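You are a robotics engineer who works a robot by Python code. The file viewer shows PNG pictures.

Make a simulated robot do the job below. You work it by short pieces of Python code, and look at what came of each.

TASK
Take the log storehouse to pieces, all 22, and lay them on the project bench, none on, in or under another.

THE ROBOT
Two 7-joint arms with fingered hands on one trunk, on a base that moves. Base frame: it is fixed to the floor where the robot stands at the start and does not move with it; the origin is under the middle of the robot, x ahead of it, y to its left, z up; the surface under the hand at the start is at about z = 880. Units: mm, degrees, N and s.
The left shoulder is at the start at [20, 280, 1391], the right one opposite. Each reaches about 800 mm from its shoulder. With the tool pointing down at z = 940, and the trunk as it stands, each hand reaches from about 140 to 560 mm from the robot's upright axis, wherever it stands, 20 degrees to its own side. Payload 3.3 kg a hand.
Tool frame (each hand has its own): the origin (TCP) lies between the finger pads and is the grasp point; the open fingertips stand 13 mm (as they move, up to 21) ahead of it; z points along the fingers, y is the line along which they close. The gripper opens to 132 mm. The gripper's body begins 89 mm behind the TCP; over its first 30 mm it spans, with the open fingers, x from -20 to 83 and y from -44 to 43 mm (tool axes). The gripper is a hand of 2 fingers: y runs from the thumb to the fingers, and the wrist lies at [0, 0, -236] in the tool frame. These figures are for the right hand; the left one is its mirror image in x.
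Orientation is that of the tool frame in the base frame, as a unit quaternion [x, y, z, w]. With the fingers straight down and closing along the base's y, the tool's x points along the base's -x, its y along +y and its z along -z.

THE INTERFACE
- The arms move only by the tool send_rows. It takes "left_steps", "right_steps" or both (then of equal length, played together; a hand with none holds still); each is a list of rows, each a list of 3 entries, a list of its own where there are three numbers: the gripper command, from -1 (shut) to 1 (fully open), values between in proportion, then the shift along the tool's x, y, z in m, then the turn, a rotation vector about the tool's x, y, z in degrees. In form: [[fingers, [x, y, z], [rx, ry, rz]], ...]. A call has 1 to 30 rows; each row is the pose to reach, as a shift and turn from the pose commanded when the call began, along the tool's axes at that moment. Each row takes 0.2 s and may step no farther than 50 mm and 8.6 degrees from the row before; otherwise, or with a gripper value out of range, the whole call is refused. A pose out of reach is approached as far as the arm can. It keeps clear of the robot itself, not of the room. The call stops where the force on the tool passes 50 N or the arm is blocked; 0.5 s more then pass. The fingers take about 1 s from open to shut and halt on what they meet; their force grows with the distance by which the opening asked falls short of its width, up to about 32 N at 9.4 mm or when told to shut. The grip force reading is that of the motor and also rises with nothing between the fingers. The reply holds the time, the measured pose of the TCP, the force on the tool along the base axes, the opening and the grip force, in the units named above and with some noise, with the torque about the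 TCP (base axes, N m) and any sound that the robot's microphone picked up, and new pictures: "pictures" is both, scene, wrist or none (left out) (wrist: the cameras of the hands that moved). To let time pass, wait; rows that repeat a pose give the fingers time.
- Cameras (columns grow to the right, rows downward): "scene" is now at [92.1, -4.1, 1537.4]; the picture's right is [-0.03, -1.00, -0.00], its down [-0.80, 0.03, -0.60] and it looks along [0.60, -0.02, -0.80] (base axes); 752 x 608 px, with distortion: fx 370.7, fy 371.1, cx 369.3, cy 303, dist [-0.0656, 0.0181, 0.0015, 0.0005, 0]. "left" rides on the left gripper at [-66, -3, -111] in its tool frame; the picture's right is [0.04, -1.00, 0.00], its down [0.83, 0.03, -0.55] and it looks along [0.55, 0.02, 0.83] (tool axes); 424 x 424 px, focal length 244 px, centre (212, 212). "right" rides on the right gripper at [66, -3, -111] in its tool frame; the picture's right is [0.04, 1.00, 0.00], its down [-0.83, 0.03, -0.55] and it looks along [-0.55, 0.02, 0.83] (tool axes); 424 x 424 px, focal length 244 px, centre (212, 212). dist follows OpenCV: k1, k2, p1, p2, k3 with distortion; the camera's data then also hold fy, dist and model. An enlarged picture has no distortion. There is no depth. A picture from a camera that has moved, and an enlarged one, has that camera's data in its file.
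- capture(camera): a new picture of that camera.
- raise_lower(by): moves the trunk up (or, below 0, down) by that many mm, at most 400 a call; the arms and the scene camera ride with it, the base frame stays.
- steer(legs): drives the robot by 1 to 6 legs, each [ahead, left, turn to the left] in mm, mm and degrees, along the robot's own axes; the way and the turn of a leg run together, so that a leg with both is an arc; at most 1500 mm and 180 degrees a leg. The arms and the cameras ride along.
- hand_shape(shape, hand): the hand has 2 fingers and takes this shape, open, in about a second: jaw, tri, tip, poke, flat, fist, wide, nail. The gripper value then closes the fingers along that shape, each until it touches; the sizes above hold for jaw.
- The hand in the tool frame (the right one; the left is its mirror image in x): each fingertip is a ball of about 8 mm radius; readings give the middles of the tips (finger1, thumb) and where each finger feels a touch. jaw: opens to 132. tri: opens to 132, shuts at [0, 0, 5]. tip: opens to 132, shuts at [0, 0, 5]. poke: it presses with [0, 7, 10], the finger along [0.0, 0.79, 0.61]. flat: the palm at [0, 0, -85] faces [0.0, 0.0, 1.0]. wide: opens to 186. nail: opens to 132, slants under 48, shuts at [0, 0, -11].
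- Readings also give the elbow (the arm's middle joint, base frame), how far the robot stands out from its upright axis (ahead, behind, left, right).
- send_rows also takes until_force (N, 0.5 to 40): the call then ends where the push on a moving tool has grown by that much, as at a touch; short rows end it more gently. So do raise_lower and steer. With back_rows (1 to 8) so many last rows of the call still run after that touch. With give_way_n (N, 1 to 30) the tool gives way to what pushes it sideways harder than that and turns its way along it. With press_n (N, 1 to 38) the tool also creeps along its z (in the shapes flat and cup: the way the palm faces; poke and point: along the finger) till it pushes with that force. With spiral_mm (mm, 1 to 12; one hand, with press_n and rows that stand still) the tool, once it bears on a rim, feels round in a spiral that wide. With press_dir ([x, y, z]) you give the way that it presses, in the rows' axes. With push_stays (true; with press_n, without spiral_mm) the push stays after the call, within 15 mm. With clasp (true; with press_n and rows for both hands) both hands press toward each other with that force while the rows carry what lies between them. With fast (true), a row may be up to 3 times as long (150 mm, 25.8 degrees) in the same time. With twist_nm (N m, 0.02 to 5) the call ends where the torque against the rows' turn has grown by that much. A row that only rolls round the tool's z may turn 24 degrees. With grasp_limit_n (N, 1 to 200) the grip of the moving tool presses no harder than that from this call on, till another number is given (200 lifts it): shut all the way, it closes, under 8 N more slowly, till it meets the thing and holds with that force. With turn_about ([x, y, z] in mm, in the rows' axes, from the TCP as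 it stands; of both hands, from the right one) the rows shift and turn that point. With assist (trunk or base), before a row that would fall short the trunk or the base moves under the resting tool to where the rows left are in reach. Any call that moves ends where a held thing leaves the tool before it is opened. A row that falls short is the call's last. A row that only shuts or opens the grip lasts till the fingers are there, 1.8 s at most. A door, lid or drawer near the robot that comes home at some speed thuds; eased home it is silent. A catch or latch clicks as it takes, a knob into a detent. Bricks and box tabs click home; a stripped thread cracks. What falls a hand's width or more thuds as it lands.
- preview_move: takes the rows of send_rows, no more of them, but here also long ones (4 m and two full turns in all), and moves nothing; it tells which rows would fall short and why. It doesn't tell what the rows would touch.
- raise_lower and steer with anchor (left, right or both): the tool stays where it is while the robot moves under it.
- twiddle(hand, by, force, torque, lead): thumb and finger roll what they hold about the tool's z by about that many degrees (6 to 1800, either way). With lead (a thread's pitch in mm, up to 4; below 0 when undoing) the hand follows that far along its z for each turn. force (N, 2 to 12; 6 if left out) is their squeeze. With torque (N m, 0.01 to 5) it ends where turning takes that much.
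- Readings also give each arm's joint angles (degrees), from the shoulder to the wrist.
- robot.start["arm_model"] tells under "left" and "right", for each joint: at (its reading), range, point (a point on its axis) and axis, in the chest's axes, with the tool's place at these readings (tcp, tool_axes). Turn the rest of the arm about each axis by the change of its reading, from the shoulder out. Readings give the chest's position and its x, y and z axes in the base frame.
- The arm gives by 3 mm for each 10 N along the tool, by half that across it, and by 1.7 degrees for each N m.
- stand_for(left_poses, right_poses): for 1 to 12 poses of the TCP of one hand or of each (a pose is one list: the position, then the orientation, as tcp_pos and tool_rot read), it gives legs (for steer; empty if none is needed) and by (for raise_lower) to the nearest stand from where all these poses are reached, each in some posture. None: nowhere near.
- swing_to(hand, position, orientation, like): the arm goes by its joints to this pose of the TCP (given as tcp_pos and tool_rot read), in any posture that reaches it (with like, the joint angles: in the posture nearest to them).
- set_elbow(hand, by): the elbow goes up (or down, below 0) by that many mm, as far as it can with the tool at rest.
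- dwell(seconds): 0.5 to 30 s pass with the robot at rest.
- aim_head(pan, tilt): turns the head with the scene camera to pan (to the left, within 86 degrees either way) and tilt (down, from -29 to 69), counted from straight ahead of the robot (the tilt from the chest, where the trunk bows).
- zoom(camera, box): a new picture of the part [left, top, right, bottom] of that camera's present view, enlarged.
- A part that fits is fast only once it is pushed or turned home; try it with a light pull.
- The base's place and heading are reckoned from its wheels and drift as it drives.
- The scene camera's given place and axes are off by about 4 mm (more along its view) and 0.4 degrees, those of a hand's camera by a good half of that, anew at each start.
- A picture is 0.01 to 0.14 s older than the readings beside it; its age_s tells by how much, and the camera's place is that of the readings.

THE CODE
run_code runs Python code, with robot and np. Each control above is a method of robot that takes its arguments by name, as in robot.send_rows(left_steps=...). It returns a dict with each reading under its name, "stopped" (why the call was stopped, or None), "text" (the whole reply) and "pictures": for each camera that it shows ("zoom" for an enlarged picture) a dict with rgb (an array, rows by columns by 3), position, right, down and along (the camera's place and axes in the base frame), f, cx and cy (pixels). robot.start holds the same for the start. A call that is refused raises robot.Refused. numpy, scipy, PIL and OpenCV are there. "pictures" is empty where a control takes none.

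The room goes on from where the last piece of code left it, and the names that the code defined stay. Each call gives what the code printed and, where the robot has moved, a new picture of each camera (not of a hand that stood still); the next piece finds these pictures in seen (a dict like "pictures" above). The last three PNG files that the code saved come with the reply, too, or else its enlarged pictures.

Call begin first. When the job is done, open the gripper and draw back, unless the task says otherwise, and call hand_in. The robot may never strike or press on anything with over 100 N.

Request:
begin()

```text
The code runs in /workdir/runs/start0.
t: 0.0
left_tcp_pos: [464.6, 82.9, 1241.0]
left_tool_rot: [-0.001, 1.0, 0.0, -0.001]
left_ft_force: [0.7, -0.2, -0.4]
left_wrist_torque: [0.01, 0.03, -0.01]
left_finger_gap: 132.0
left_grip_force: 0.0
left_shape: jaw
left_fingertips: [[-0.3, 73.0, 5.2], [-0.1, -74.8, 5.3]]
left_joint angles: [128.1, -12.4, -136.5, 59.9, -58.7, 58.4, -106.9]
left_elbow: [249.3, 199.2, 1548.0]
right_tcp_pos: [457.3, -350.0, 1275.7]
right_tool_rot: [0.0, 1.0, -0.001, 0.001]
right_ft_force: [-0.1, -0.3, 0.4]
right_wrist_torque: [0.01, 0.04, 0.0]
right_finger_gap: 131.8
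right_grip_force: 0.1
right_shape: jaw
right_fingertips: [[0.0, 74.2, 5.5], [0.1, -74.1, 5.3]]
right_joint angles: [132.3, -8.1, 130.7, 70.3, 75.0, 49.7, 126.5]
right_elbow: [246.8, -260.3, 1570.5]
trunk travel left (down, up): [-672.0, 89.0]
robot x, y, heading: [4.5, 3.4, -0.1]
stands out: [556.0, 280.0, 341.0, 439.0]
chest position: [6.1, -0.8, 1390.0]
chest axes: [[1.0, 0.0, -0.0055], [0.0, 1.0, 0.001], [0.0055, -0.001, 1.0]]
head pan, tilt: [-1.9, 52.6]
at 0 s; pictures: scene, right, left
```

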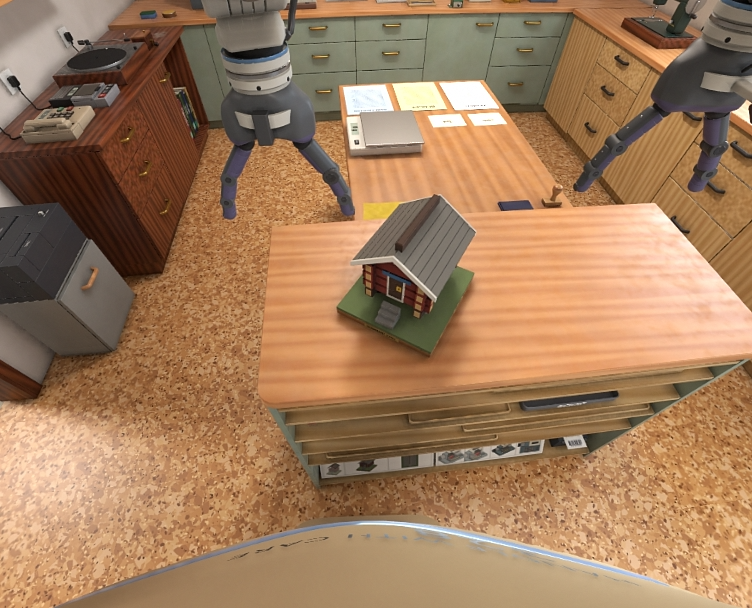

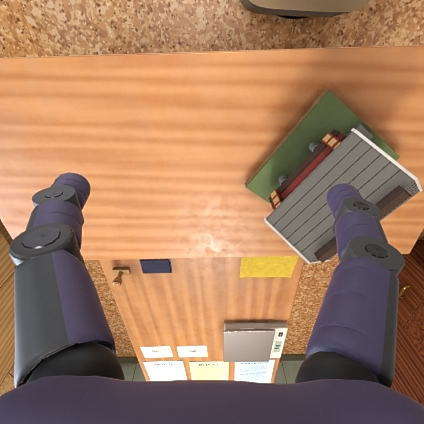

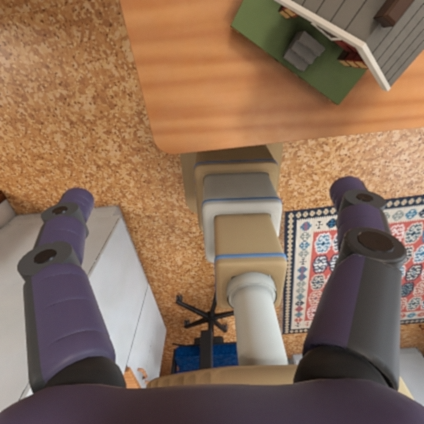

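```python
r=robot.zoom(camera="scene",box=[320,180,500,360])
from PIL import Image
print(r['text'])
print({k:v for k,v in r['pictures']['zoom'].items() if k!='rgb'}, r['pictures']['zoom']['rgb'].shape)
print(robot.start.keys())
print(robot.start['arm_model'])
r=robot.zoom(camera="right",box=[230,80,424,274])
r=robot.zoom(camera="left",box=[220,0,424,160])
```

```text
3.32 times; it has an f, cx and cy of its own
{'position': array([  92.1,   -4.1, 1537.4]), 'right': array([-3.250e-02, -9.995e-01, -9.000e-04]), 'down': array([-0.7965,  0.0264, -0.604 ]), 'along': array([ 0.6037, -0.0189, -0.797 ]), 'f': 1231.2, 'cx': 238.2, 'cy': 414.8, 'age_s': 0.017} (605, 752, 3)
dict_keys(['stopped', 'text', 't', 'left_tcp_pos', 'left_tool_rot', 'left_ft_force', 'left_wrist_torque', 'left_finger_gap', 'left_grip_force', 'left_shape', 'left_fingertips', 'left_joint angles', 'left_elbow', 'right_tcp_pos', 'right_tool_rot', 'right_ft_force', 'right_wrist_torque', 'right_finger_gap', 'right_grip_force', 'right_shape', 'right_fingertips', 'right_joint angles', 'right_elbow', 'trunk travel left (down, up)', 'robot x, y, heading', 'stands out', 'chest position', 'chest axes', 'head pan, tilt', 'pictures', 'arm_model'])
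{'left': {'at': [128.06, -12.41, -136.54, 59.85, -58.66, 58.36, -106.9], 'range': [[-66.0, 170.0], [-23.0, 147.0], [-147.0, 147.0], [2.0, 144.0], [-84.0, 84.0], [-115.0, 115.0], [-172.0, 172.0]], 'point': [[14.1, 215.6, 0.7], [14.1, 281.6, 0.7], [81.0, 262.9, 53.6], [246.7, 200.2, 158.3], [394.1, 68.1, 129.7], [452.1, 85.5, 93.0], [452.5, 85.5, 38.0]], 'axis': [[0.0, -1.0, 0.001], [-0.6198, 0.0008, 0.7847], [-0.7664, 0.2143, -0.6056], [0.5488, 0.7085, -0.4438], [-0.495, -0.1524, -0.8554], [-0.29, 0.957, -0.0027], [-0.0081, 0.0004, 1.0]], 'slides': [False, False, False, False, False, False, False], 'tcp': [454.0, 85.5, -143.3], 'tool_axes': [[-1.0, 0.0007, -0.0081], [0.0007, 1.0, -0.0004], [0.0081, -0.0004, -1.0]]}, 'right': {'at': [132.25, -8.12, 130.68, 70.34, 74.97, 49.68, 126.47], 'range': [[-66.0, 170.0], [-23.0, 147.0], [-147.0, 147.0], [2.0, 144.0], [-84.0, 84.0], [-115.0, 115.0], [-172.0, 172.0]], 'point': [[14.1, -212.7, 1.2], [14.1, -278.8, 1.3], [77.8, -266.4, 59.7], [241.3, -258.7, 184.4], [401.3, -378.4, 174.7], [445.2, -346.4, 129.3], [445.7, -346.6, 74.3]], 'axis': [[0.0, -1.0, 0.001], [0.6756, -0.0008, -0.7373], [0.7299, 0.142, 0.6686], [0.4444, 0.6446, -0.622], [0.5126, 0.3864, 0.7667], [-0.5942, 0.8043, -0.0081], [0.0101, -0.0026, -0.9999]], 'slides': [False, False, False, False, False, False, False], 'tcp': [447.6, -347.0, -107.1], 'tool_axes': [[-0.9999, 0.0002, -0.0101], [0.0002, 1.0, -0.0026], [0.0101, -0.0026, -0.9999]]}}
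at 0 s; pictures: 002_zoom.png, 003_zoom.png, 004_zoom.png
```

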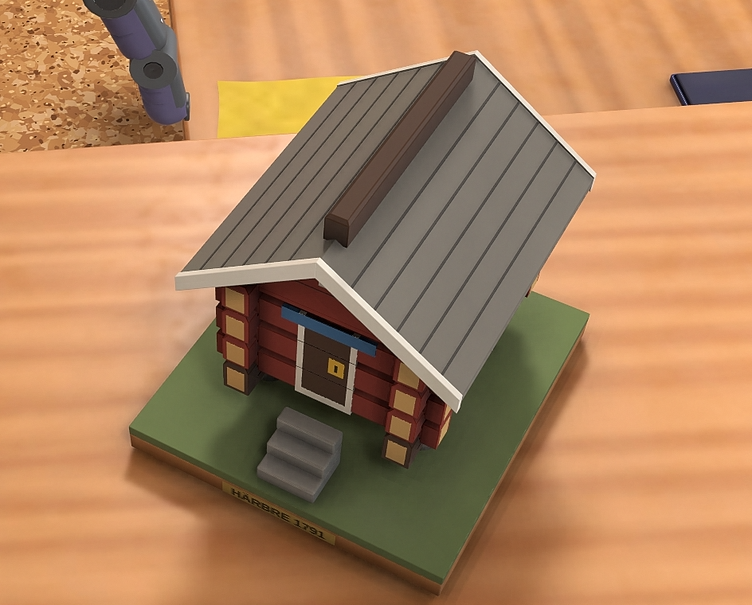

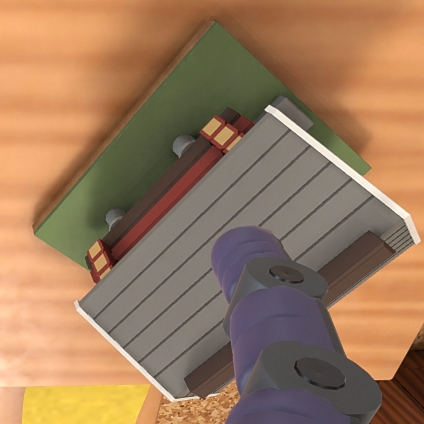

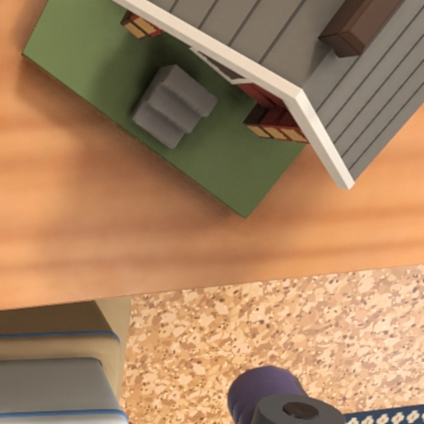

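```python
import cv2, time
from scipy.spatial.transform import Rotation as Rot
np.set_printoptions(precision=1,suppress=True,linewidth=160)
def ray(p,u,v):
    if 'dist' in p and p['dist'] is not None and np.any(p['dist']):
        K=np.array([[p['f'],0,p['cx']],[0,p.get('fy',p['f']),p['cy']],[0,0,1]])
        x,y=cv2.undistortPoints(np.array([[[u,v]]],float),K,np.array(p['dist'],float))[0,0]
    else:
        x=(u-p['cx'])/p['f']; y=(v-p['cy'])/p['f']
    d=np.array(p['along'])+x*np.array(p['right'])+y*np.array(p['down'])
    return np.array(p['position'],float),d/np.linalg.norm(d)
def onz(p,u,v,z):
    o,d=ray(p,u,v); return o+d*(z-o[2])/d[2]
def proj(p,P):
    q=np.array(P,float)-np.array(p['position']); z=q@p['along']; x=q@p['right']/z; y=q@p['down']/z
    if 'dist' in p and p['dist'] is not None and np.any(p['dist']):
        K=np.array([[p['f'],0,p['cx']],[0,p.get('fy',p['f']),p['cy']],[0,0,1]])
        return cv2.projectPoints(np.array([[x,y,1.]]),np.zeros(3),np.zeros(3),K,np.array(p['dist'],float))[0][0,0]
    return np.array([p['cx']+p['f']*x,p['cy']+p['f']*y])
def tri(*obs):
    A=np.zeros((3,3));b=np.zeros(3);rs=[]
    for p,u,v in obs:
        o,d=ray(p,u,v);M=np.eye(3)-np.outer(d,d);A+=M;b+=M@o;rs.append((o,M))
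    P=np.linalg.solve(A,b);return P,[round(float(np.linalg.norm(M@(P-o))),1) for o,M in rs]
S0=robot.start['pictures']
print({k:v for k,v in S0['scene'].items() if k!='rgb'})
zs=robot.zoom(camera="scene",box=[335,225,455,325])['pictures']['zoom']
z2=robot.zoom(camera="scene",box=[300,380,620,500])['pictures']['zoom']
z3=robot.zoom(camera="scene",box=[330,70,530,230])['pictures']['zoom']
for uv in [(272,227),(259,402),(655,203),(751,358)]: print(onz(S0['scene'],*uv,880))
```

```text
{'position': array([  92.1,   -4.1, 1537.4]), 'right': array([-0., -1., -0.]), 'down': array([-0.8,  0. , -0.6]), 'along': array([ 0.6, -0. , -0.8]), 'f': 370.7, 'cx': 369.3, 'cy': 303.0, 'fy': 371.1, 'dist': array([-0.1,  0. ,  0. ,  0. ,  0. ]), 'model': 'radial', 'age_s': 0.017}
[852.2 230.9 880. ]
[365.6 193.7 880. ]
[ 931.5 -869.6  880. ]
[ 420.8 -814.7  880. ]
at 0 s; pictures: 005_zoom.png, 006_zoom.png, 007_zoom.png
```

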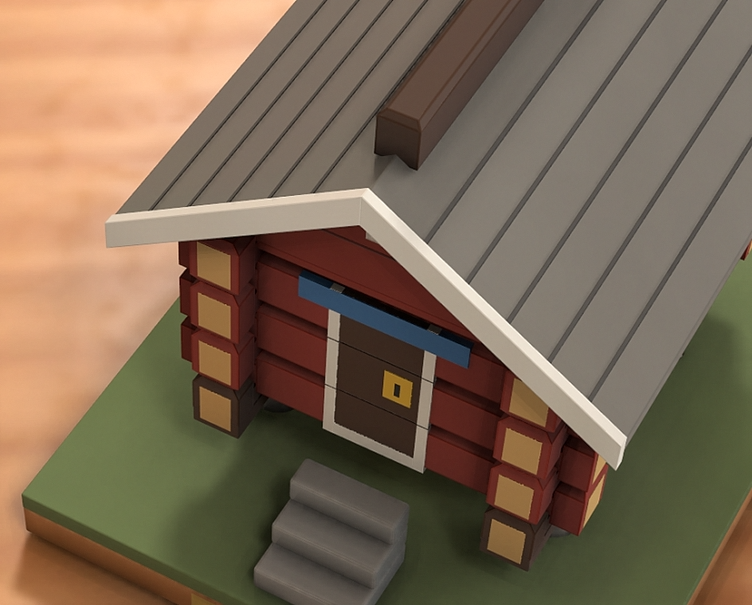

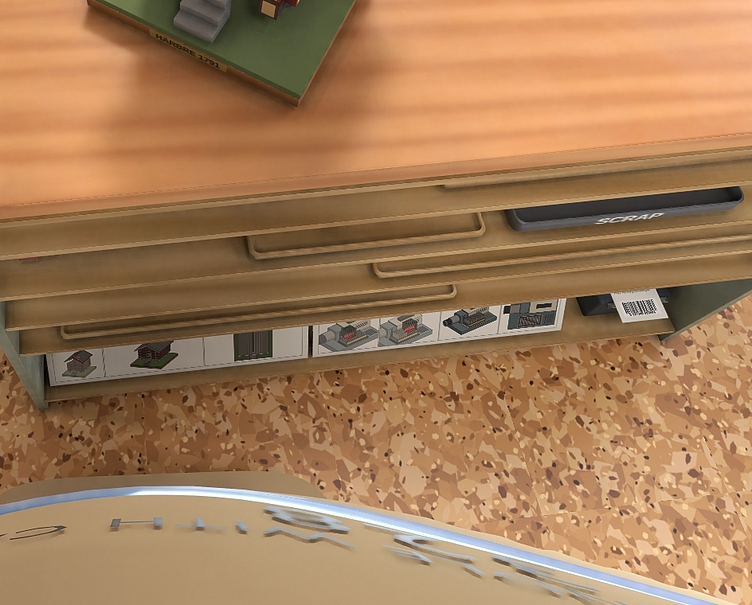

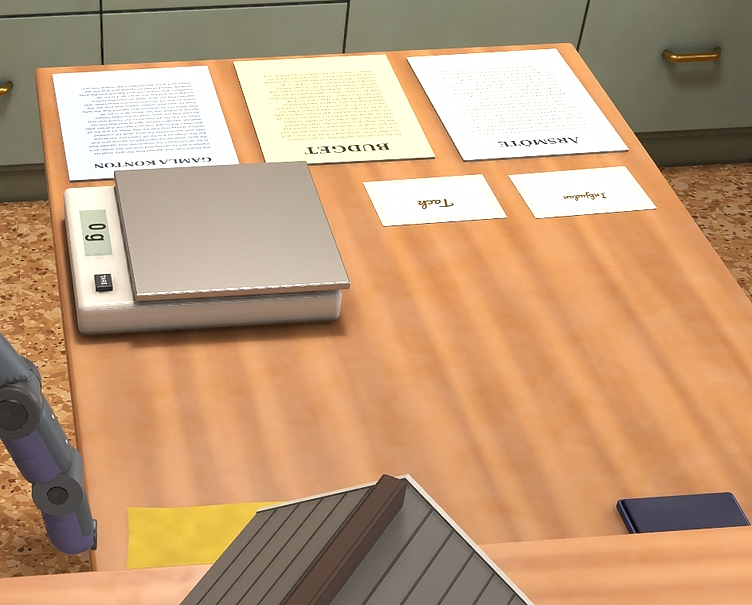

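```python
np.set_printoptions(precision=2,suppress=True,linewidth=160)
a=robot.zoom(camera="scene",box=[320,180,500,360])['pictures']['zoom']
b=robot.zoom(camera="right",box=[230,80,424,274])['pictures']['zoom']
c=robot.zoom(camera="left",box=[220,0,424,160])['pictures']['zoom']
print('base near-right',tri((a,443,585),(b,214,20),(c,23,53)))
print('base near-left',tri((a,130,428),(b,371,168),(c,247,217)))
print('base far-right',tri((a,589,313),(b,34,231)))
print('gable apex front',tri((a,319,259),(b,412,214),(c,302,90)))
print('eave near-right',tri((a,461,397),(b,270,105)))
print('eave near-left',tri((a,177,273),(c,354,182)))
print('eave far-right',tri((a,595,177),(b,76,303)))
print('apex back',tri((a,477,52),(b,175,400)))
print('ridge near top',tri((a,337,219),(b,380,240),(c,333,30)))
```

```text
base near-right (array([509.06, -65.38, 778.75]), [93.3, 58.2, 124.1])
base near-left (array([ 487.89,  -24.43, 1035.77]), [66.8, 43.2, 43.1])
base far-right (array([ 643.34, -263.83,  906.53]), [5.3, 5.3])
gable apex front (array([ 530.12,  -59.22, 1083.2 ]), [3.3, 3.9, 1.1])
eave near-right (array([ 482.63, -136.58, 1023.9 ]), [5.8, 5.8])
eave near-left (array([ 489.6 ,  -14.19, 1153.32]), [33.0, 33.0])
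eave far-right (array([ 649.65, -241.36, 1023.74]), [5.2, 5.2])
apex back (array([ 697.25, -165.67, 1083.46]), [3.0, 3.0])
ridge near top (array([ 551.51,  -68.57, 1084.08]), [7.9, 6.6, 3.6])
at 0 s; pictures: 008_zoom.png, 009_zoom.png, 010_zoom.png
```

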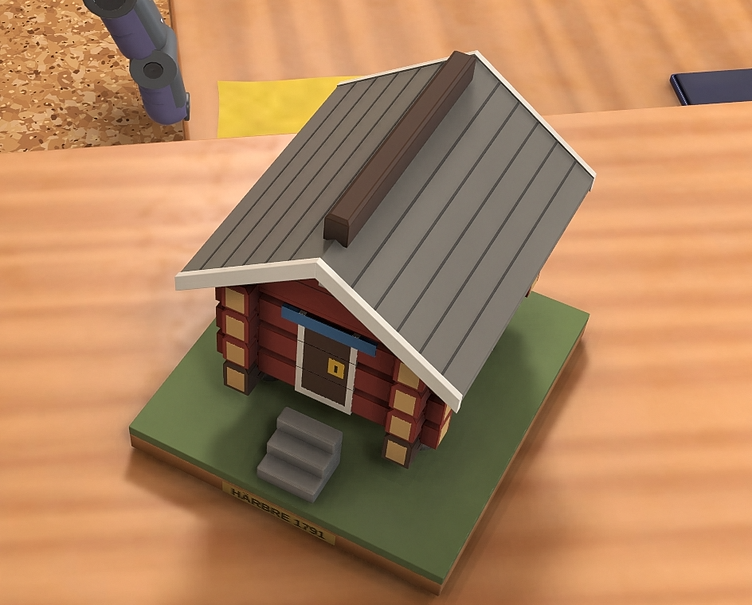

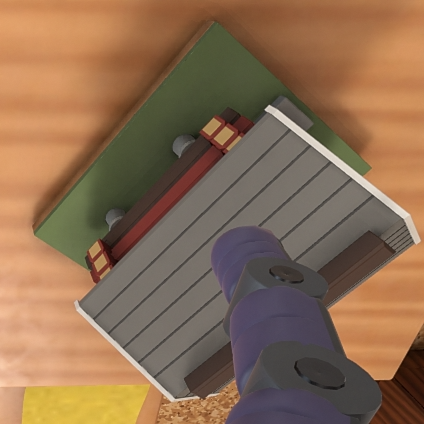

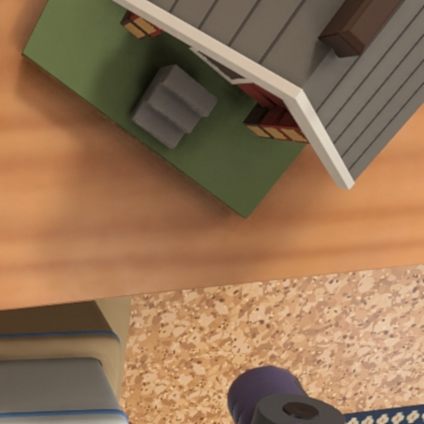

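```python
print('base near-right',tri((a,443,585),(b,214,20),(c,247,217)))
print('base near-left',tri((a,130,428),(b,371,168),(c,23,53)))
print('eave near-right',tri((a,461,397),(b,270,105),(c,354,182)))
print('eave near-right',tri((b,270,105),(c,354,182)))
print('eave near-right',tri((a,461,397),(c,354,182)))
print('apex',tri((b,412,214),(c,302,90)))
print('ridge far',tri((a,465,53),(b,190,388)))
print(robot.start['pictures']['left'].keys())
for k in ['left','right']: print({kk:v for kk,v in S0[k].items() if kk!='rgb'})
```

```text
base near-right (array([ 444.22, -136.83,  896.46]), [2.9, 3.0, 0.7])
base near-left (array([561.93,  50.23, 901.16]), [3.0, 2.5, 2.0])
eave near-right (array([ 484.06, -135.73, 1021.31]), [5.6, 6.1, 1.2])
eave near-right (array([ 481.84, -137.05, 1016.19]), [2.4, 2.4])
eave near-right (array([ 485.94, -132.56, 1026.58]), [1.3, 1.3])
apex (array([ 529.18,  -59.3 , 1080.3 ]), [1.9, 1.9])
ridge far (array([ 684.82, -157.1 , 1087.6 ]), [6.8, 6.8])
dict_keys(['position', 'right', 'down', 'along', 'f', 'cx', 'cy', 'age_s', 'rgb'])
{'position': array([ 531.4,   80.4, 1351.9]), 'right': array([-0.04, -1.  , -0.  ]), 'down': array([-0.83,  0.03,  0.55]), 'along': array([-0.55,  0.02, -0.83]), 'f': 243.5, 'cx': 212.0, 'cy': 212.0, 'age_s': 0.03}
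{'position': array([ 392. , -350.7, 1388. ]), 'right': array([-0.04,  1.  , -0.  ]), 'down': array([0.83, 0.03, 0.55]), 'along': array([ 0.55,  0.02, -0.83]), 'f': 243.5, 'cx': 212.0, 'cy': 212.0, 'age_s': 0.026}
at 0 s; pictures: none, as the robot has not moved
```

```python
ST=dict(robot.start)
def upd(r):
    for k,v in r.items():
        if k not in('pictures',): ST[k]=v
    return r
def pose(h):
    return np.array(ST[h+'_tcp_pos'],float), Rot.from_quat(ST[h+'_tool_rot'])
def Rdown(yaw,tilt=0,roll=0):
    # tool down; closing line (tool y) is base y turned by yaw. tilt: about tool y, roll: about tool x
    return Rot.from_euler('z',yaw,degrees=True)*Rot.from_quat([0,1,0,0])*Rot.from_euler('y',tilt,degrees=True)*Rot.from_euler('x',roll,degrees=True)
def P7(p,R): return list(map(float,p))+list(map(float,R.as_quat()))
for h in ['left','right']:
  for p,yaw in [((610,-110,1090),-33),((680,-155,930),57),((680,-155,930),-123),((610,-110,930),-33),((750,-400,890),0)]:
    r=robot.stand_for(**{h+'_poses':[P7(p,Rdown(yaw))]})
    print(h,p,yaw,r['text'] if isinstance(r,dict) else r)
```

```text
left (610, -110, 1090) -33 legs: [[75.0, -150.0, 0.0], [0.0, 0.0, -30.0]]
by: 0.0
left (680, -155, 930) 57 legs: [[75.0, -75.0, 0.0], [0.0, 0.0, -60.0]]
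by: -100.0
left (680, -155, 930) -123 legs: [[75.0, -75.0, 0.0], [0.0, 0.0, -60.0]]
by: -100.0
left (610, -110, 930) -33 legs: [[75.0, -150.0, 0.0], [0.0, 0.0, -30.0]]
by: -100.0
left (750, -400, 890) 0 legs: [[75.0, -375.0, 0.0], [0.0, 0.0, -60.0]]
by: -200.0
right (610, -110, 1090) -33 legs: [[75.0, 75.0, 0.0], [0.0, 0.0, 15.0]]
by: 0.0
right (680, -155, 930) 57 legs: [[75.0, 0.0, 0.0], [0.0, 0.0, 30.0]]
by: -200.0
right (680, -155, 930) -123 legs: [[75.0, 0.0, 0.0], [0.0, 0.0, 30.0]]
by: -200.0
right (610, -110, 930) -33 legs: [[75.0, 75.0, 0.0], [0.0, 0.0, 15.0]]
by: -200.0
right (750, -400, 890) 0 legs: [[75.0, -150.0, 0.0], [0.0, 0.0, 60.0]]
by: -200.0
at 0 s; pictures: scene
```

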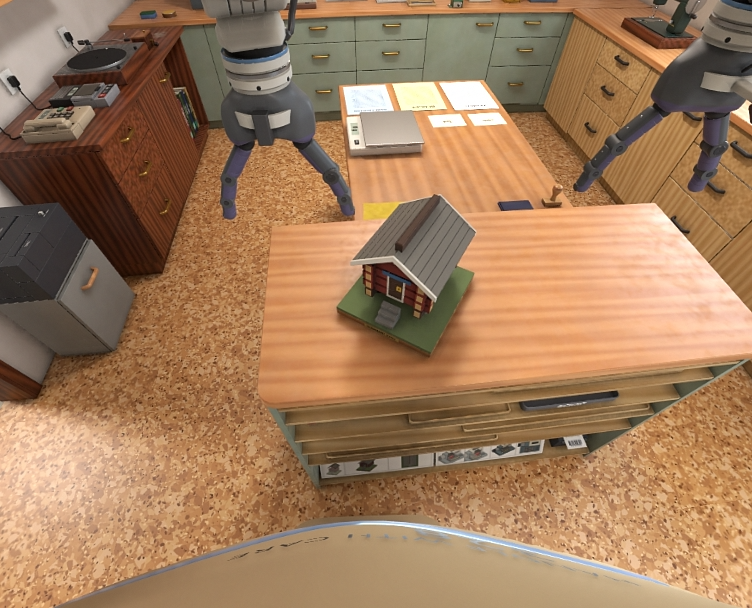

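```python
AM=robot.start['arm_model']
def fk_chest(h,q):
    m=AM[h]; p=np.array(m['tcp'],float); R=np.array(m['tool_axes'],float).T
    pts=[]
    # apply from wrist inward (equivalent)
    for i in range(6,-1,-1):
        a=np.array(m['axis'][i]);a=a/np.linalg.norm(a)
        Ri=Rot.from_rotvec(a*np.radians(q[i]-m['at'][i])).as_matrix(); c=np.array(m['point'][i])
        p=c+Ri@(p-c); R=Ri@R
    return p,R
for h in ['left','right']:
    p,R=fk_chest(h,ST[h+'_joint angles']); C=np.array(ST['chest axes']).T
    print(np.array(ST['chest position'])+C@p, ST[h+'_tcp_pos'])
    P=np.array(AM[h]['point']); print(np.linalg.norm(P[3]-P[1]),np.linalg.norm(P[5]-P[3]),np.linalg.norm(np.array(AM[h]['tcp'])-P[5]))
z=robot.zoom(camera="scene",box=[240,360,400,500])['pictures']['zoom']
z4=robot.zoom(camera="left",box=[100,60,424,330])['pictures']['zoom']
```

```text
[ 458.91   84.77 1244.47] [464.6, 82.9, 1241.0]
292.51748665678093 244.1502406306412 236.30763847154836
[ 453.23 -347.61 1280.53] [457.3, -350.0, 1275.7]
292.4883929320957 228.69742018658627 236.41294380807494
at 0 s; pictures: 022_zoom.png, 023_zoom.png
```

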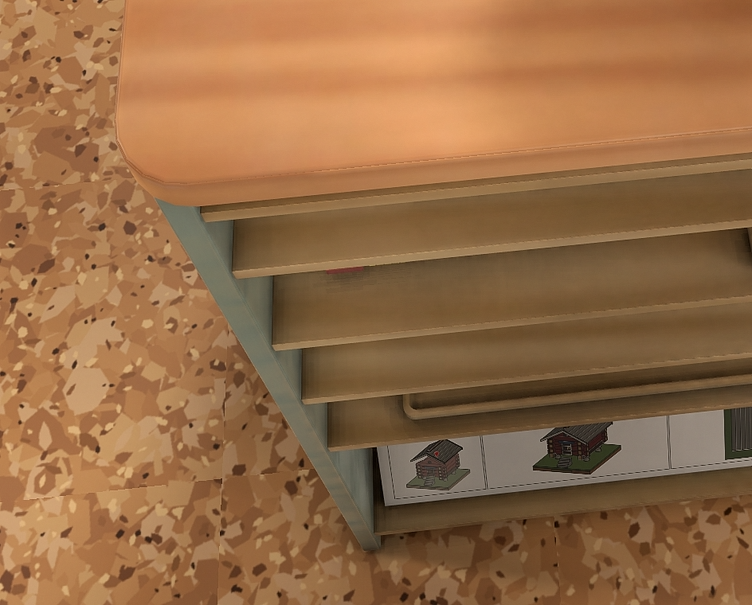

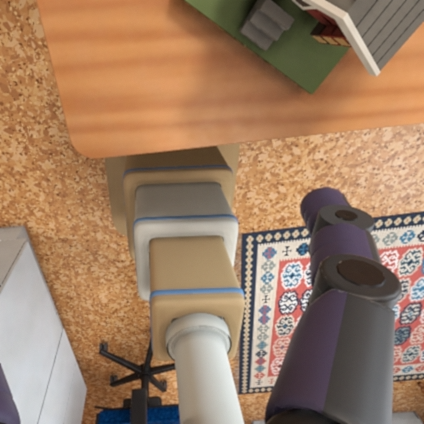

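```python
GR={'left':1.0,'right':1.0}
def mkrows(h,wps,step=40,astep=7.5):
    """wps: list of (pos,R,grip); returns rows from current measured pose"""
    p0,R0=pose(h); rows=[]; pa,Ra=p0,R0
    for (pb,Rb,g) in wps:
        pb=np.array(pb,float); rv=(Ra.inv()*Rb).as_rotvec()
        n=max(1,int(np.ceil(max(np.linalg.norm(pb-pa)/step,np.degrees(np.linalg.norm(rv))/astep)-1e-6)))
        for i in range(1,n+1):
            t=i/n; p=pa+(pb-pa)*t; R=Ra*Rot.from_rotvec(rv*t)
            rows.append([float(g),list(map(float,R0.inv().apply(p-p0)/1000)),list(map(float,(R0.inv()*R).as_rotvec(degrees=True)))])
        pa,Ra=pb,Rb
    return rows
def brief(h):
    p,R=pose(h)
    return f"{h} p={p} F={ST[h+'_ft_force']} gap={ST[h+'_finger_gap']} gf={ST[h+'_grip_force']} stop={ST['stopped']}"
def go(h,p,R=None,g=None,step=40,astep=7.5,hold=0,quiet=False,**kw):
    if R is None: R=pose(h)[1]
    if g is None: g=GR[h]
    GR[h]=g
    for it in range(8):
        rows=mkrows(h,[(p,R,g)],step,astep)
        last=len(rows)+hold<=30
        if last: rows=rows+[rows[-1]]*hold
        else: rows=rows[:min(30,len(rows)-1)]
        r=upd(robot.send_rows(**{h+'_steps':rows},**kw))
        if r['stopped'] or last: break
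    pe,Re=pose(h)
    e=np.linalg.norm(pe-np.array(p)); ea=np.degrees((Re.inv()*R).magnitude())
    if not quiet or r['stopped'] or e>4 or ea>2: print(brief(h),f"err={e:.1f}mm {ea:.1f}deg")
    return r
def prev(h,p,R):
    p0,R0=pose(h)
    rows=[[GR[h],list(map(float,R0.inv().apply(np.array(p)-p0)/1000)),list(map(float,(R0.inv()*R).as_rotvec(degrees=True)))]]
    return robot.preview_move(**{h+'_steps':rows})['text']
print(prev('left',(330,200,1200),Rdown(0,-10)))
r=go('left',(330,200,1200),Rdown(0,-10))
print(r['text'])
```

```text
every row is in reach
left fingertips at the last pose, as now bent (base frame): [[329.0, 276.0, 1196.0], [329.0, 127.0, 1196.0]]
left p=[ 327.4  200.8 1202. ] F=[0.4, -0.4, -0.4] gap=132.0 gf=0.1 stop=None err=3.4mm 0.4deg
t: 2.4
left_tcp_pos: [327.4, 200.8, 1202.0]
left_tool_rot: [0.001, 0.996, -0.001, 0.09]
left_ft_force: [0.4, -0.4, -0.4]
left_wrist_torque: [0.02, 0.01, 0.0]
left_finger_gap: 132.0
left_grip_force: 0.1
left_shape: jaw
left_fingertips: [[-0.3, 73.0, 5.2], [-0.1, -74.8, 5.3]]
left_joint angles: [136.9, 26.0, -118.8, 132.6, -59.9, 16.5, -77.5]
left_elbow: [219.0, 384.5, 1582.4]
right_tcp_pos: [459.2, -349.4, 1276.7]
right_tool_rot: [0.0, 1.0, -0.001, 0.001]
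right_ft_force: [0.0, -0.8, -0.3]
right_wrist_torque: [0.01, 0.01, 0.03]
right_finger_gap: 131.8
right_grip_force: 0.1
right_shape: jaw
right_fingertips: [[0.0, 74.2, 5.5], [0.1, -74.1, 5.3]]
right_joint angles: [132.0, -7.8, 130.9, 69.9, 74.9, 49.9, 126.7]
right_elbow: [249.0, -258.4, 1574.9]
left joints allow a turn about the tool's z of: [90.0, -250.0]
trunk travel left (down, up): [-672.0, 89.0]
robot x, y, heading: [4.5, 3.4, -0.1]
stands out: [508.0, 280.0, 453.0, 438.0]
chest position: [7.4, -0.8, 1389.9]
chest axes: [[1.0, 0.0, -0.0049], [0.0, 1.0, 0.0001], [0.0049, -0.0001, 1.0]]
head pan, tilt: [-1.9, 52.6]
at 2 s; pictures: scene, left
```

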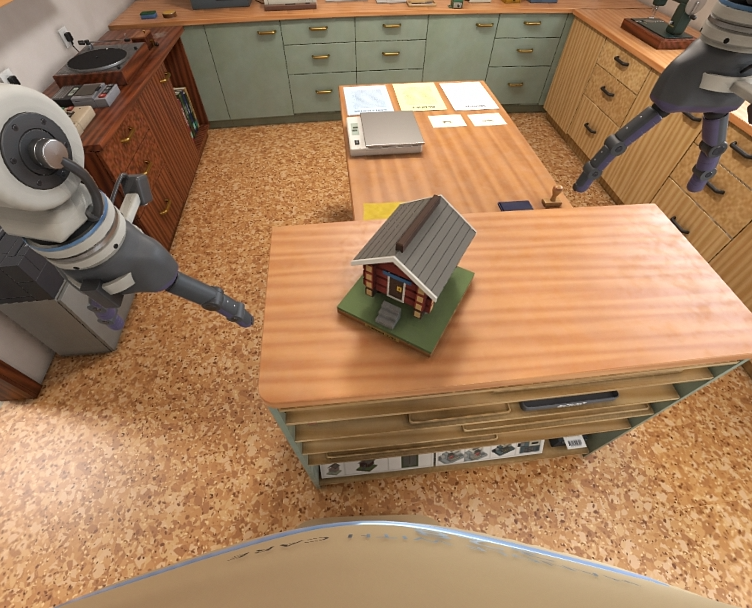

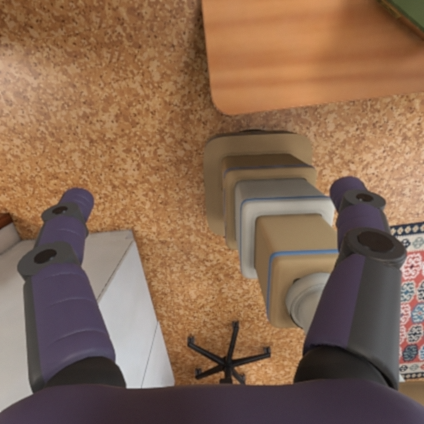

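```python
L=seen['left'];S=seen['scene']
for zz in [0,100,200,300]:
    print(zz,onz(L,260,130,zz),onz(L,204,150,zz),onz(L,314,150,zz),onz(L,206,215,zz),onz(S,360,515,zz))
print('bench floor foot',onz(S,319,487,0),onz(S,590,453,0))
print('bench top',[onz(L,u,v,880) for u,v in [(203,10),(212,95),(245,113),(420,93)]])
print('bench top',[onz(S,u,v,880) for u,v in [(272,229),(259,385),(275,403),(500,382),(745,357),(655,204),(500,212)]])
```

```text
0 [254.51 -35.24   0.  ] [165.61 258.89   0.  ] [ 141.08 -325.15    0.  ] [-213.17  268.16    0.  ] [281.5   25.56   0.  ]
100 [263.45 -17.4  100.  ] [181.29 254.47 100.  ] [ 158.61 -285.36  100.  ] [-168.83  263.04  100.  ] [269.13  23.73 100.  ]
200 [272.4    0.44 200.  ] [196.96 250.05 200.  ] [ 176.14 -245.58  200.  ] [-124.49  257.92  200.  ] [256.76  21.9  200.  ]
300 [281.34  18.28 300.  ] [212.63 245.63 300.  ] [ 193.67 -205.8   300.  ] [-80.15 252.8  300.  ] [244.38  20.07 300.  ]
bench floor foot [382.08 180.62   0.  ] [ 463.57 -914.73   -0.  ]
bench top [array([503.07, 210.3 , 880.  ]), array([391.09, 202.  , 880.  ]), array([361.48, 147.84, 880.  ]), array([ 379.49, -135.57,  880.  ])]
bench top [array([844.7 , 230.96, 880.  ]), array([399.78, 199.53, 880.  ]), array([362.68, 164.34, 880.  ]), array([ 390.7 , -265.37,  880.  ]), array([ 423.88, -804.06,  880.  ]), array([ 928.81, -868.78,  880.  ]), array([ 895.9 , -392.24,  880.  ])]
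at 2 s; pictures: none, as the robot has not moved
```

```python
r=upd(robot.aim_head(pan=80,tilt=45)); Image.fromarray(r['pictures']['scene']['rgb']).save('l.png'); PL=r['pictures']['scene']
r=upd(robot.aim_head(pan=-75,tilt=45)); Image.fromarray(r['pictures']['scene']['rgb']).save('r.png'); PR=r['pictures']['scene']
r=upd(robot.aim_head(pan=-10,tilt=45))
for zz in [0,500,800,900]: print(onz(L,130,230,zz))
```

```text
[-294.6  737.8    0. ]
[-42.09 534.48 500.  ]
[109.43 412.48 800.  ]
[159.93 371.82 900.  ]
at 9 s; pictures: scene, l.png, r.png
```

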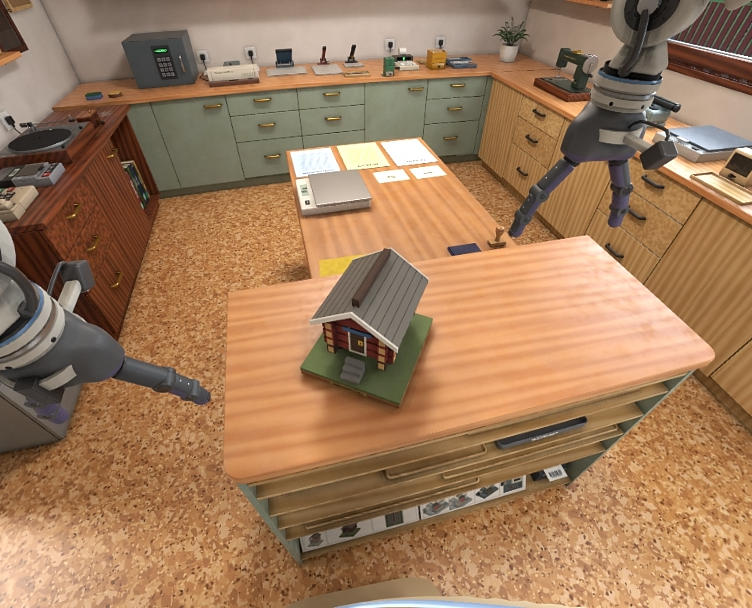

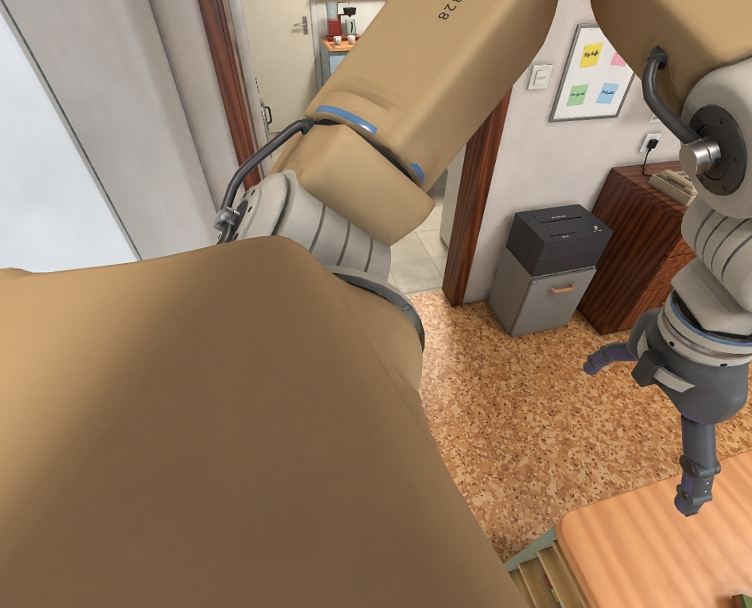

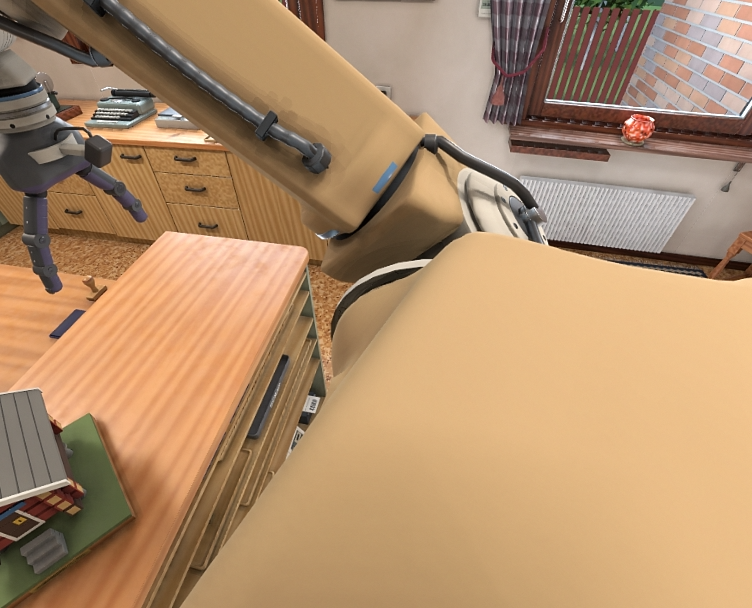

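```python
r=upd(robot.steer(legs=[[0,-100,0],[0,0,35]]))
print(r['text'])
r=upd(robot.aim_head(pan=-35,tilt=55))
robot.capture(camera='left')
```

```text
t: 11.9
left_tcp_pos: [152.0, 251.3, 1201.9]
left_tool_rot: [-0.299, 0.95, 0.027, 0.086]
left_ft_force: [0.3, 0.9, 0.0]
left_wrist_torque: [0.0, -0.02, -0.01]
left_finger_gap: 132.0
left_grip_force: 0.0
left_shape: jaw
left_fingertips: [[-0.3, 73.0, 5.2], [-0.1, -74.8, 5.3]]
left_joint angles: [136.9, 26.0, -118.8, 132.6, -59.9, 16.5, -77.5]
left_elbow: [-42.4, 338.2, 1581.7]
right_tcp_pos: [576.7, -121.8, 1277.2]
right_tool_rot: [-0.303, 0.953, 0.0, 0.0]
right_ft_force: [-0.3, 0.0, 0.3]
right_wrist_torque: [-0.02, 0.02, 0.0]
right_finger_gap: 131.8
right_grip_force: 0.0
right_shape: jaw
right_fingertips: [[0.0, 74.2, 5.5], [0.1, -74.1, 5.3]]
right_joint angles: [132.1, -7.8, 130.9, 69.9, 74.9, 49.9, 126.7]
right_elbow: [357.6, -171.2, 1575.1]
trunk travel left (down, up): [-672.0, 88.0]
robot x, y, heading: [2.5, -100.3, 35.3]
stands out: [508.0, 297.0, 453.0, 439.0]
chest position: [4.0, -100.4, 1390.5]
chest axes: [[0.8171, 0.5765, -0.0049], [-0.5765, 0.8171, 0.0004], [0.0042, 0.0025, 1.0]]
head pan, tilt: [-10.0, 45.0]
at 13 s; pictures: scene, right, left
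```

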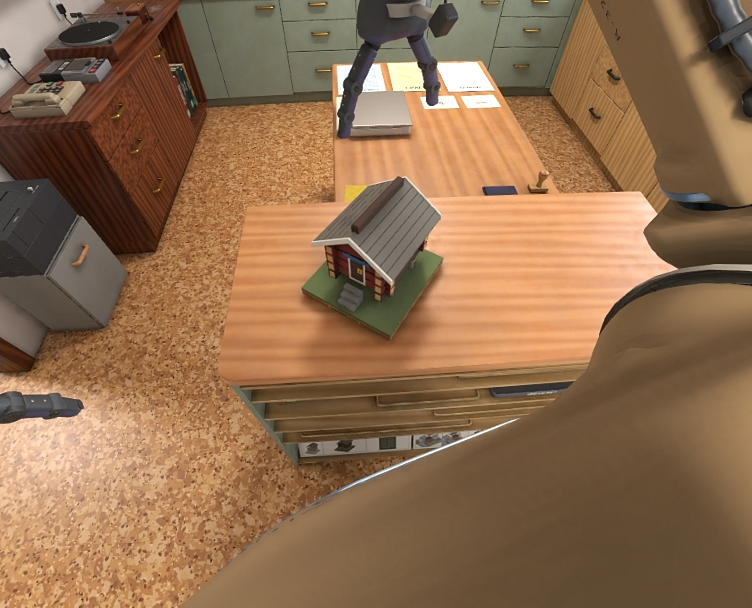

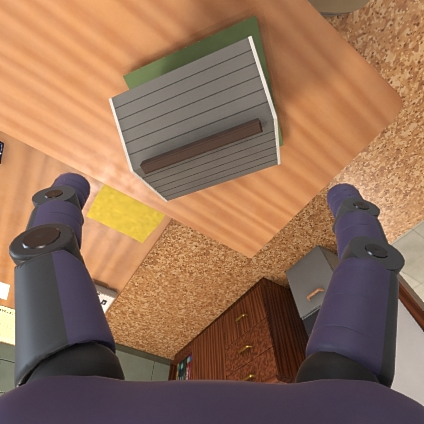

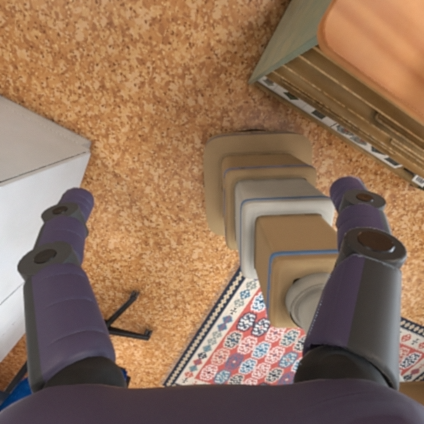

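```python
zl=robot.zoom(camera='left',box=[190,50,400,260])['pictures']['zoom']
L=seen['left']
for zz in [150,200,250,300]:
    print(zz,[onz(L,u,v,zz) for u,v in [(295,133),(306,136),(312,145),(314,160)]])
print(onz(L,252,82,0),onz(L,420,187,0),onz(L,420,187,50))
```

```text
150 [array([ 303.32, -101.42,  150.  ]), array([ 320.53, -152.66,  150.  ]), array([ 305.01, -203.21,  150.  ]), array([ 257.46, -258.55,  150.  ])]
200 [array([298.57, -85.4 , 200.  ]), array([ 315.04, -134.46,  200.  ]), array([ 300.18, -182.85,  200.  ]), array([ 254.66, -235.83,  200.  ])]
250 [array([293.81, -69.39, 250.  ]), array([ 309.55, -116.25,  250.  ]), array([ 295.35, -162.49,  250.  ]), array([ 251.87, -213.11,  250.  ])]
300 [array([289.06, -53.37, 300.  ]), array([304.06, -98.05, 300.  ]), array([ 290.53, -142.13,  300.  ]), array([ 249.07, -190.39,  300.  ])]
[386.02 176.84   0.  ] [ 474.31 -931.51    0.  ] [ 463.63 -885.9    50.  ]
at 13 s; pictures: 035_zoom.png
```

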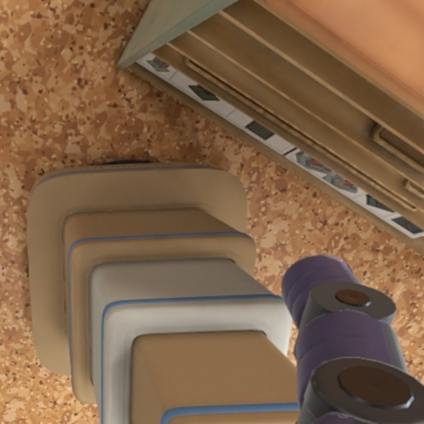

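```python
print(prev('right',(450,-380,1300),Rdown(57)))
r=go('right',(450,-380,1300),Rdown(57))
def drive(dx,dy,dth=0,**kw):
    th=np.radians(ST['robot x, y, heading'][2])
    legs=[]
    if abs(dx)+abs(dy)>0: legs.append([dx*np.cos(th)+dy*np.sin(th),-dx*np.sin(th)+dy*np.cos(th),0])
    if dth: legs.append([0,0,dth])
    r=upd(robot.steer(legs=legs,**kw)); print('base',ST['robot x, y, heading'],r['stopped']); return r
r=drive(48,0)
r=upd(robot.raise_lower(by=-200)); print(r['text'])
r=upd(robot.aim_head(pan=-35,tilt=35))
```

```text
every row is in reach
right fingertips at the last pose, as now bent (base frame): [[386.0, -342.0, 1296.0], [510.0, -422.0, 1296.0]]
right p=[ 450.1 -380.1 1301.6] F=[-0.1, 0.7, -0.2] gap=131.8 gf=0.1 stop=None err=1.6mm 0.3deg
base [48.0, -102.5, 35.1] None
t: 19.9
left_tcp_pos: [199.5, 250.4, 1001.6]
left_tool_rot: [-0.299, 0.95, 0.026, 0.086]
left_ft_force: [0.7, -0.5, 0.6]
left_wrist_torque: [0.02, 0.01, 0.01]
left_finger_gap: 132.0
left_grip_force: 0.1
left_shape: jaw
left_fingertips: [[-0.3, 73.0, 5.2], [-0.1, -74.8, 5.3]]
left_joint angles: [119.6, 30.8, -93.3, 133.1, -83.7, 14.9, -77.5]
left_elbow: [26.6, 378.8, 1314.5]
right_tcp_pos: [496.8, -378.7, 1102.0]
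right_tool_rot: [-0.478, 0.878, -0.002, 0.002]
right_ft_force: [-0.5, -0.5, -0.2]
right_wrist_torque: [0.02, 0.01, 0.03]
right_finger_gap: 131.8
right_grip_force: 0.1
right_shape: jaw
right_fingertips: [[0.0, 74.2, 5.5], [0.1, -74.1, 5.3]]
right_joint angles: [131.8, -6.6, 72.6, 122.2, 82.9, 44.3, 33.2]
right_elbow: [403.2, -186.4, 1388.1]
trunk travel left (down, up): [-472.0, 289.0]
robot x, y, heading: [47.8, -102.5, 35.1]
stands out: [393.0, 305.0, 462.0, 567.0]
chest position: [56.0, -97.6, 1190.9]
chest axes: [[0.8164, 0.5767, -0.0294], [-0.577, 0.8168, 0.0004], [0.0242, 0.0166, 0.9996]]
head pan, tilt: [-35.0, 55.0]
at 21 s; pictures: scene, right, left
```

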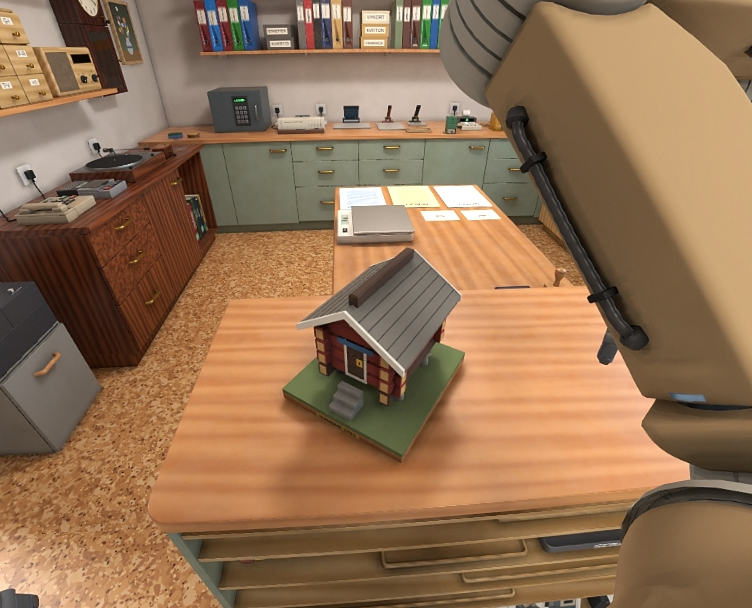

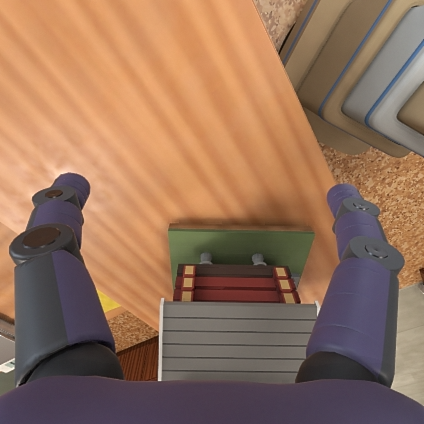

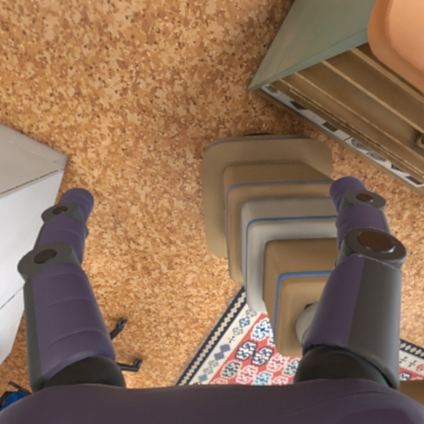

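```python
A1=robot.zoom(camera='scene',box=[275,240,475,465])['pictures']['zoom']
A2=robot.zoom(camera='scene',box=[305,305,425,425])['pictures']['zoom']
B1=robot.zoom(camera='right',box=[155,205,325,375])['pictures']['zoom']
```

```text
at 21 s; pictures: 042_zoom.png, 043_zoom.png, 044_zoom.png
```

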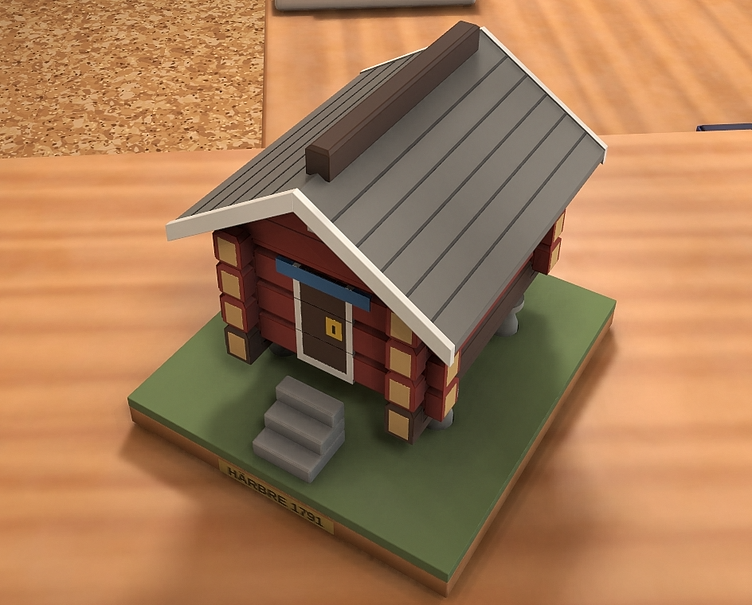

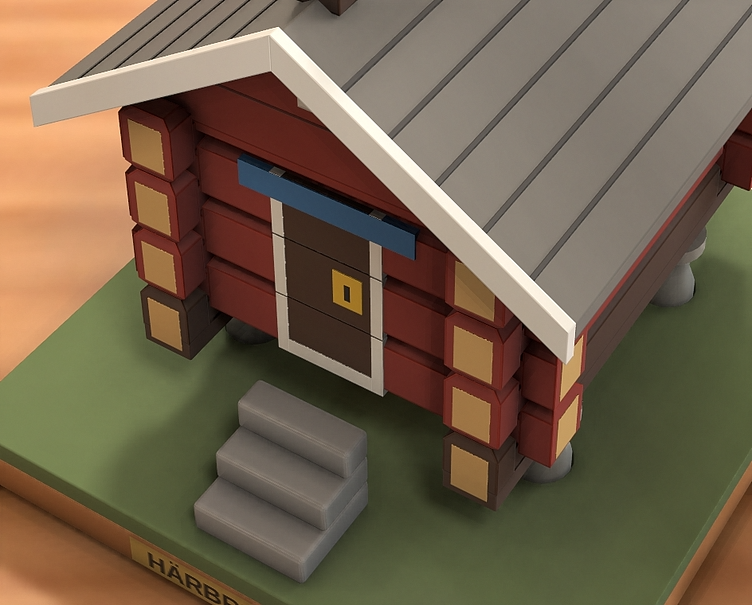

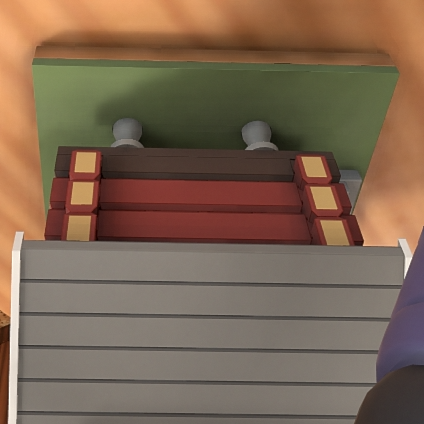

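```python
from scipy.optimize import least_squares
def fk_fast(h,q):
    m=AM[h]; p=np.array(m['tcp'],float); R=np.array(m['tool_axes'],float).T; el=np.array(m['point'][3],float)
    for i in range(6,-1,-1):
        a=AX[h][i]; t=np.radians(q[i]-m['at'][i]); K=KX[h][i]
        Ri=np.eye(3)+np.sin(t)*K+(1-np.cos(t))*K@K; c=PT[h][i]
        p=c+Ri@(p-c); R=Ri@R
        if i<3: el=c+Ri@(el-c)
    return p,R,el
AX={h:[np.array(a)/np.linalg.norm(a) for a in AM[h]['axis']] for h in AM}
KX={h:[np.array([[0,-a[2],a[1]],[a[2],0,-a[0]],[-a[1],a[0],0]]) for a in AX[h]] for h in AM}
PT={h:np.array(AM[h]['point'],float) for h in AM}
def ik(h,p,R,chest,C,seeds):
    pc=C.T@(np.array(p)-chest); Rc=C.T@R.as_matrix(); lim=np.array(AM[h]['range'])
    def f(q):
        a,B,_=fk_fast(h,q); return np.r_[a-pc,150*(B-Rc).ravel()]
    best=None
    for s in seeds:
        r=least_squares(f,np.clip(s,lim[:,0]+4,lim[:,1]-4),bounds=(lim[:,0]+3,lim[:,1]-3),max_nfev=40)
        e=np.sqrt(2*r.cost)
        if best is None or e<best[0]: best=(e,r.x)
        if e<3.5: break
    return best
seeds=[np.array(s,float) for s in [[131,-6,72,100,70,44,33],[60,80,0,60,0,40,0],[90,40,90,50,30,60,90],[30,90,30,60,0,60,-90],[0,90,90,60,0,60,0]]]
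p,R,el=fk_fast('right',ST['right_joint angles']); C=np.array(ST['chest axes']).T; ch=np.array(ST['chest position'])
print(ch+C@p,ST['right_tcp_pos'],ch+C@el,ST['right_elbow'])
t0=time.time()
for hd,y0,zc in [(55,-130,1190)]:
    C=(Rot.from_euler('z',hd,degrees=True)*Rot.from_euler('y',1.5,degrees=True)).as_matrix(); ch=np.array([55,y0,zc])
    for x in range(800,399,-80):
        print(x,' '.join('#' if ik('right',(x,y,890),Rdown(90),ch,C,seeds)[0]<3.5 else '.' for y in range(160,-881,-80)))
print(time.time()-t0)
```

```text
[ 492.09 -381.45 1102.6 ] [496.9, -378.7, 1101.5] [ 402.1  -186.3  1387.26] [404.2, -185.5, 1386.6]
800 . . . . # # # # # . . . . .
720 . . # # # # # # # # # . . .
640 # # # # # # # # # # . . . .
560 # # # # # # # # # # # . . .
480 # # # # . . . . # # # # . .
400 # # # . . . . . # # . # . .
11.260783910751343
at 21 s; pictures: none, as the robot has not moved
```

```python
r=upd(robot.raise_lower(by=80))
r=drive(0,0,10)
r=go('right',(560,-260,1200),Rdown(100))
r=go('right',(600,-105,1190),Rdown(147.4))
print(r['text'])
V=[]
V.append((robot.zoom(camera='right',box=[62,0,362,300])['pictures']['zoom'],pose('right')))
```

```text
base [48.6, -99.1, 45.4] None
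right p=[ 557.6 -258.  1201.4] F=[0.8, 0.7, -0.3] gap=131.8 gf=0.0 stop=None err=3.4mm 0.4deg
right p=[ 597.9 -105.5 1191.8] F=[0.2, 0.2, -0.6] gap=131.8 gf=0.1 stop=None err=2.8mm 0.3deg
t: 27.9
left_tcp_pos: [134.8, 271.2, 1080.8]
left_tool_rot: [-0.383, 0.92, 0.033, 0.083]
left_ft_force: [-0.6, 0.1, 0.5]
left_wrist_torque: [0.03, -0.06, 0.02]
left_finger_gap: 132.0
left_grip_force: 0.0
left_shape: jaw
left_fingertips: [[-0.3, 73.0, 5.2], [-0.1, -74.8, 5.3]]
left_joint angles: [118.8, 30.7, -93.7, 132.4, -83.6, 14.9, -78.2]
left_elbow: [-59.3, 364.3, 1393.2]
right_tcp_pos: [597.9, -105.5, 1191.8]
right_tool_rot: [0.96, -0.28, 0.001, -0.002]
right_ft_force: [0.2, 0.2, -0.6]
right_wrist_torque: [0.01, -0.05, 0.01]
right_finger_gap: 131.8
right_grip_force: 0.1
right_shape: jaw
right_fingertips: [[0.0, 74.2, 5.5], [0.1, -74.1, 5.3]]
right_joint angles: [144.0, -11.0, 122.4, 92.0, 69.6, 51.0, 2.9]
right_elbow: [371.3, -128.7, 1494.3]
right joints allow a turn about the tool's z of: [180.0, -180.0]
trunk travel left (down, up): [-552.0, 209.0]
robot x, y, heading: [48.6, -99.1, 45.3]
stands out: [468.0, 310.0, 463.0, 485.0]
chest position: [53.5, -97.5, 1270.3]
chest axes: [[0.702, 0.712, -0.014], [-0.7121, 0.7021, 0.0001], [0.0098, 0.0099, 0.9999]]
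head pan, tilt: [-35.0, 35.1]
at 28 s; pictures: scene, right, left, 049_zoom.png
```

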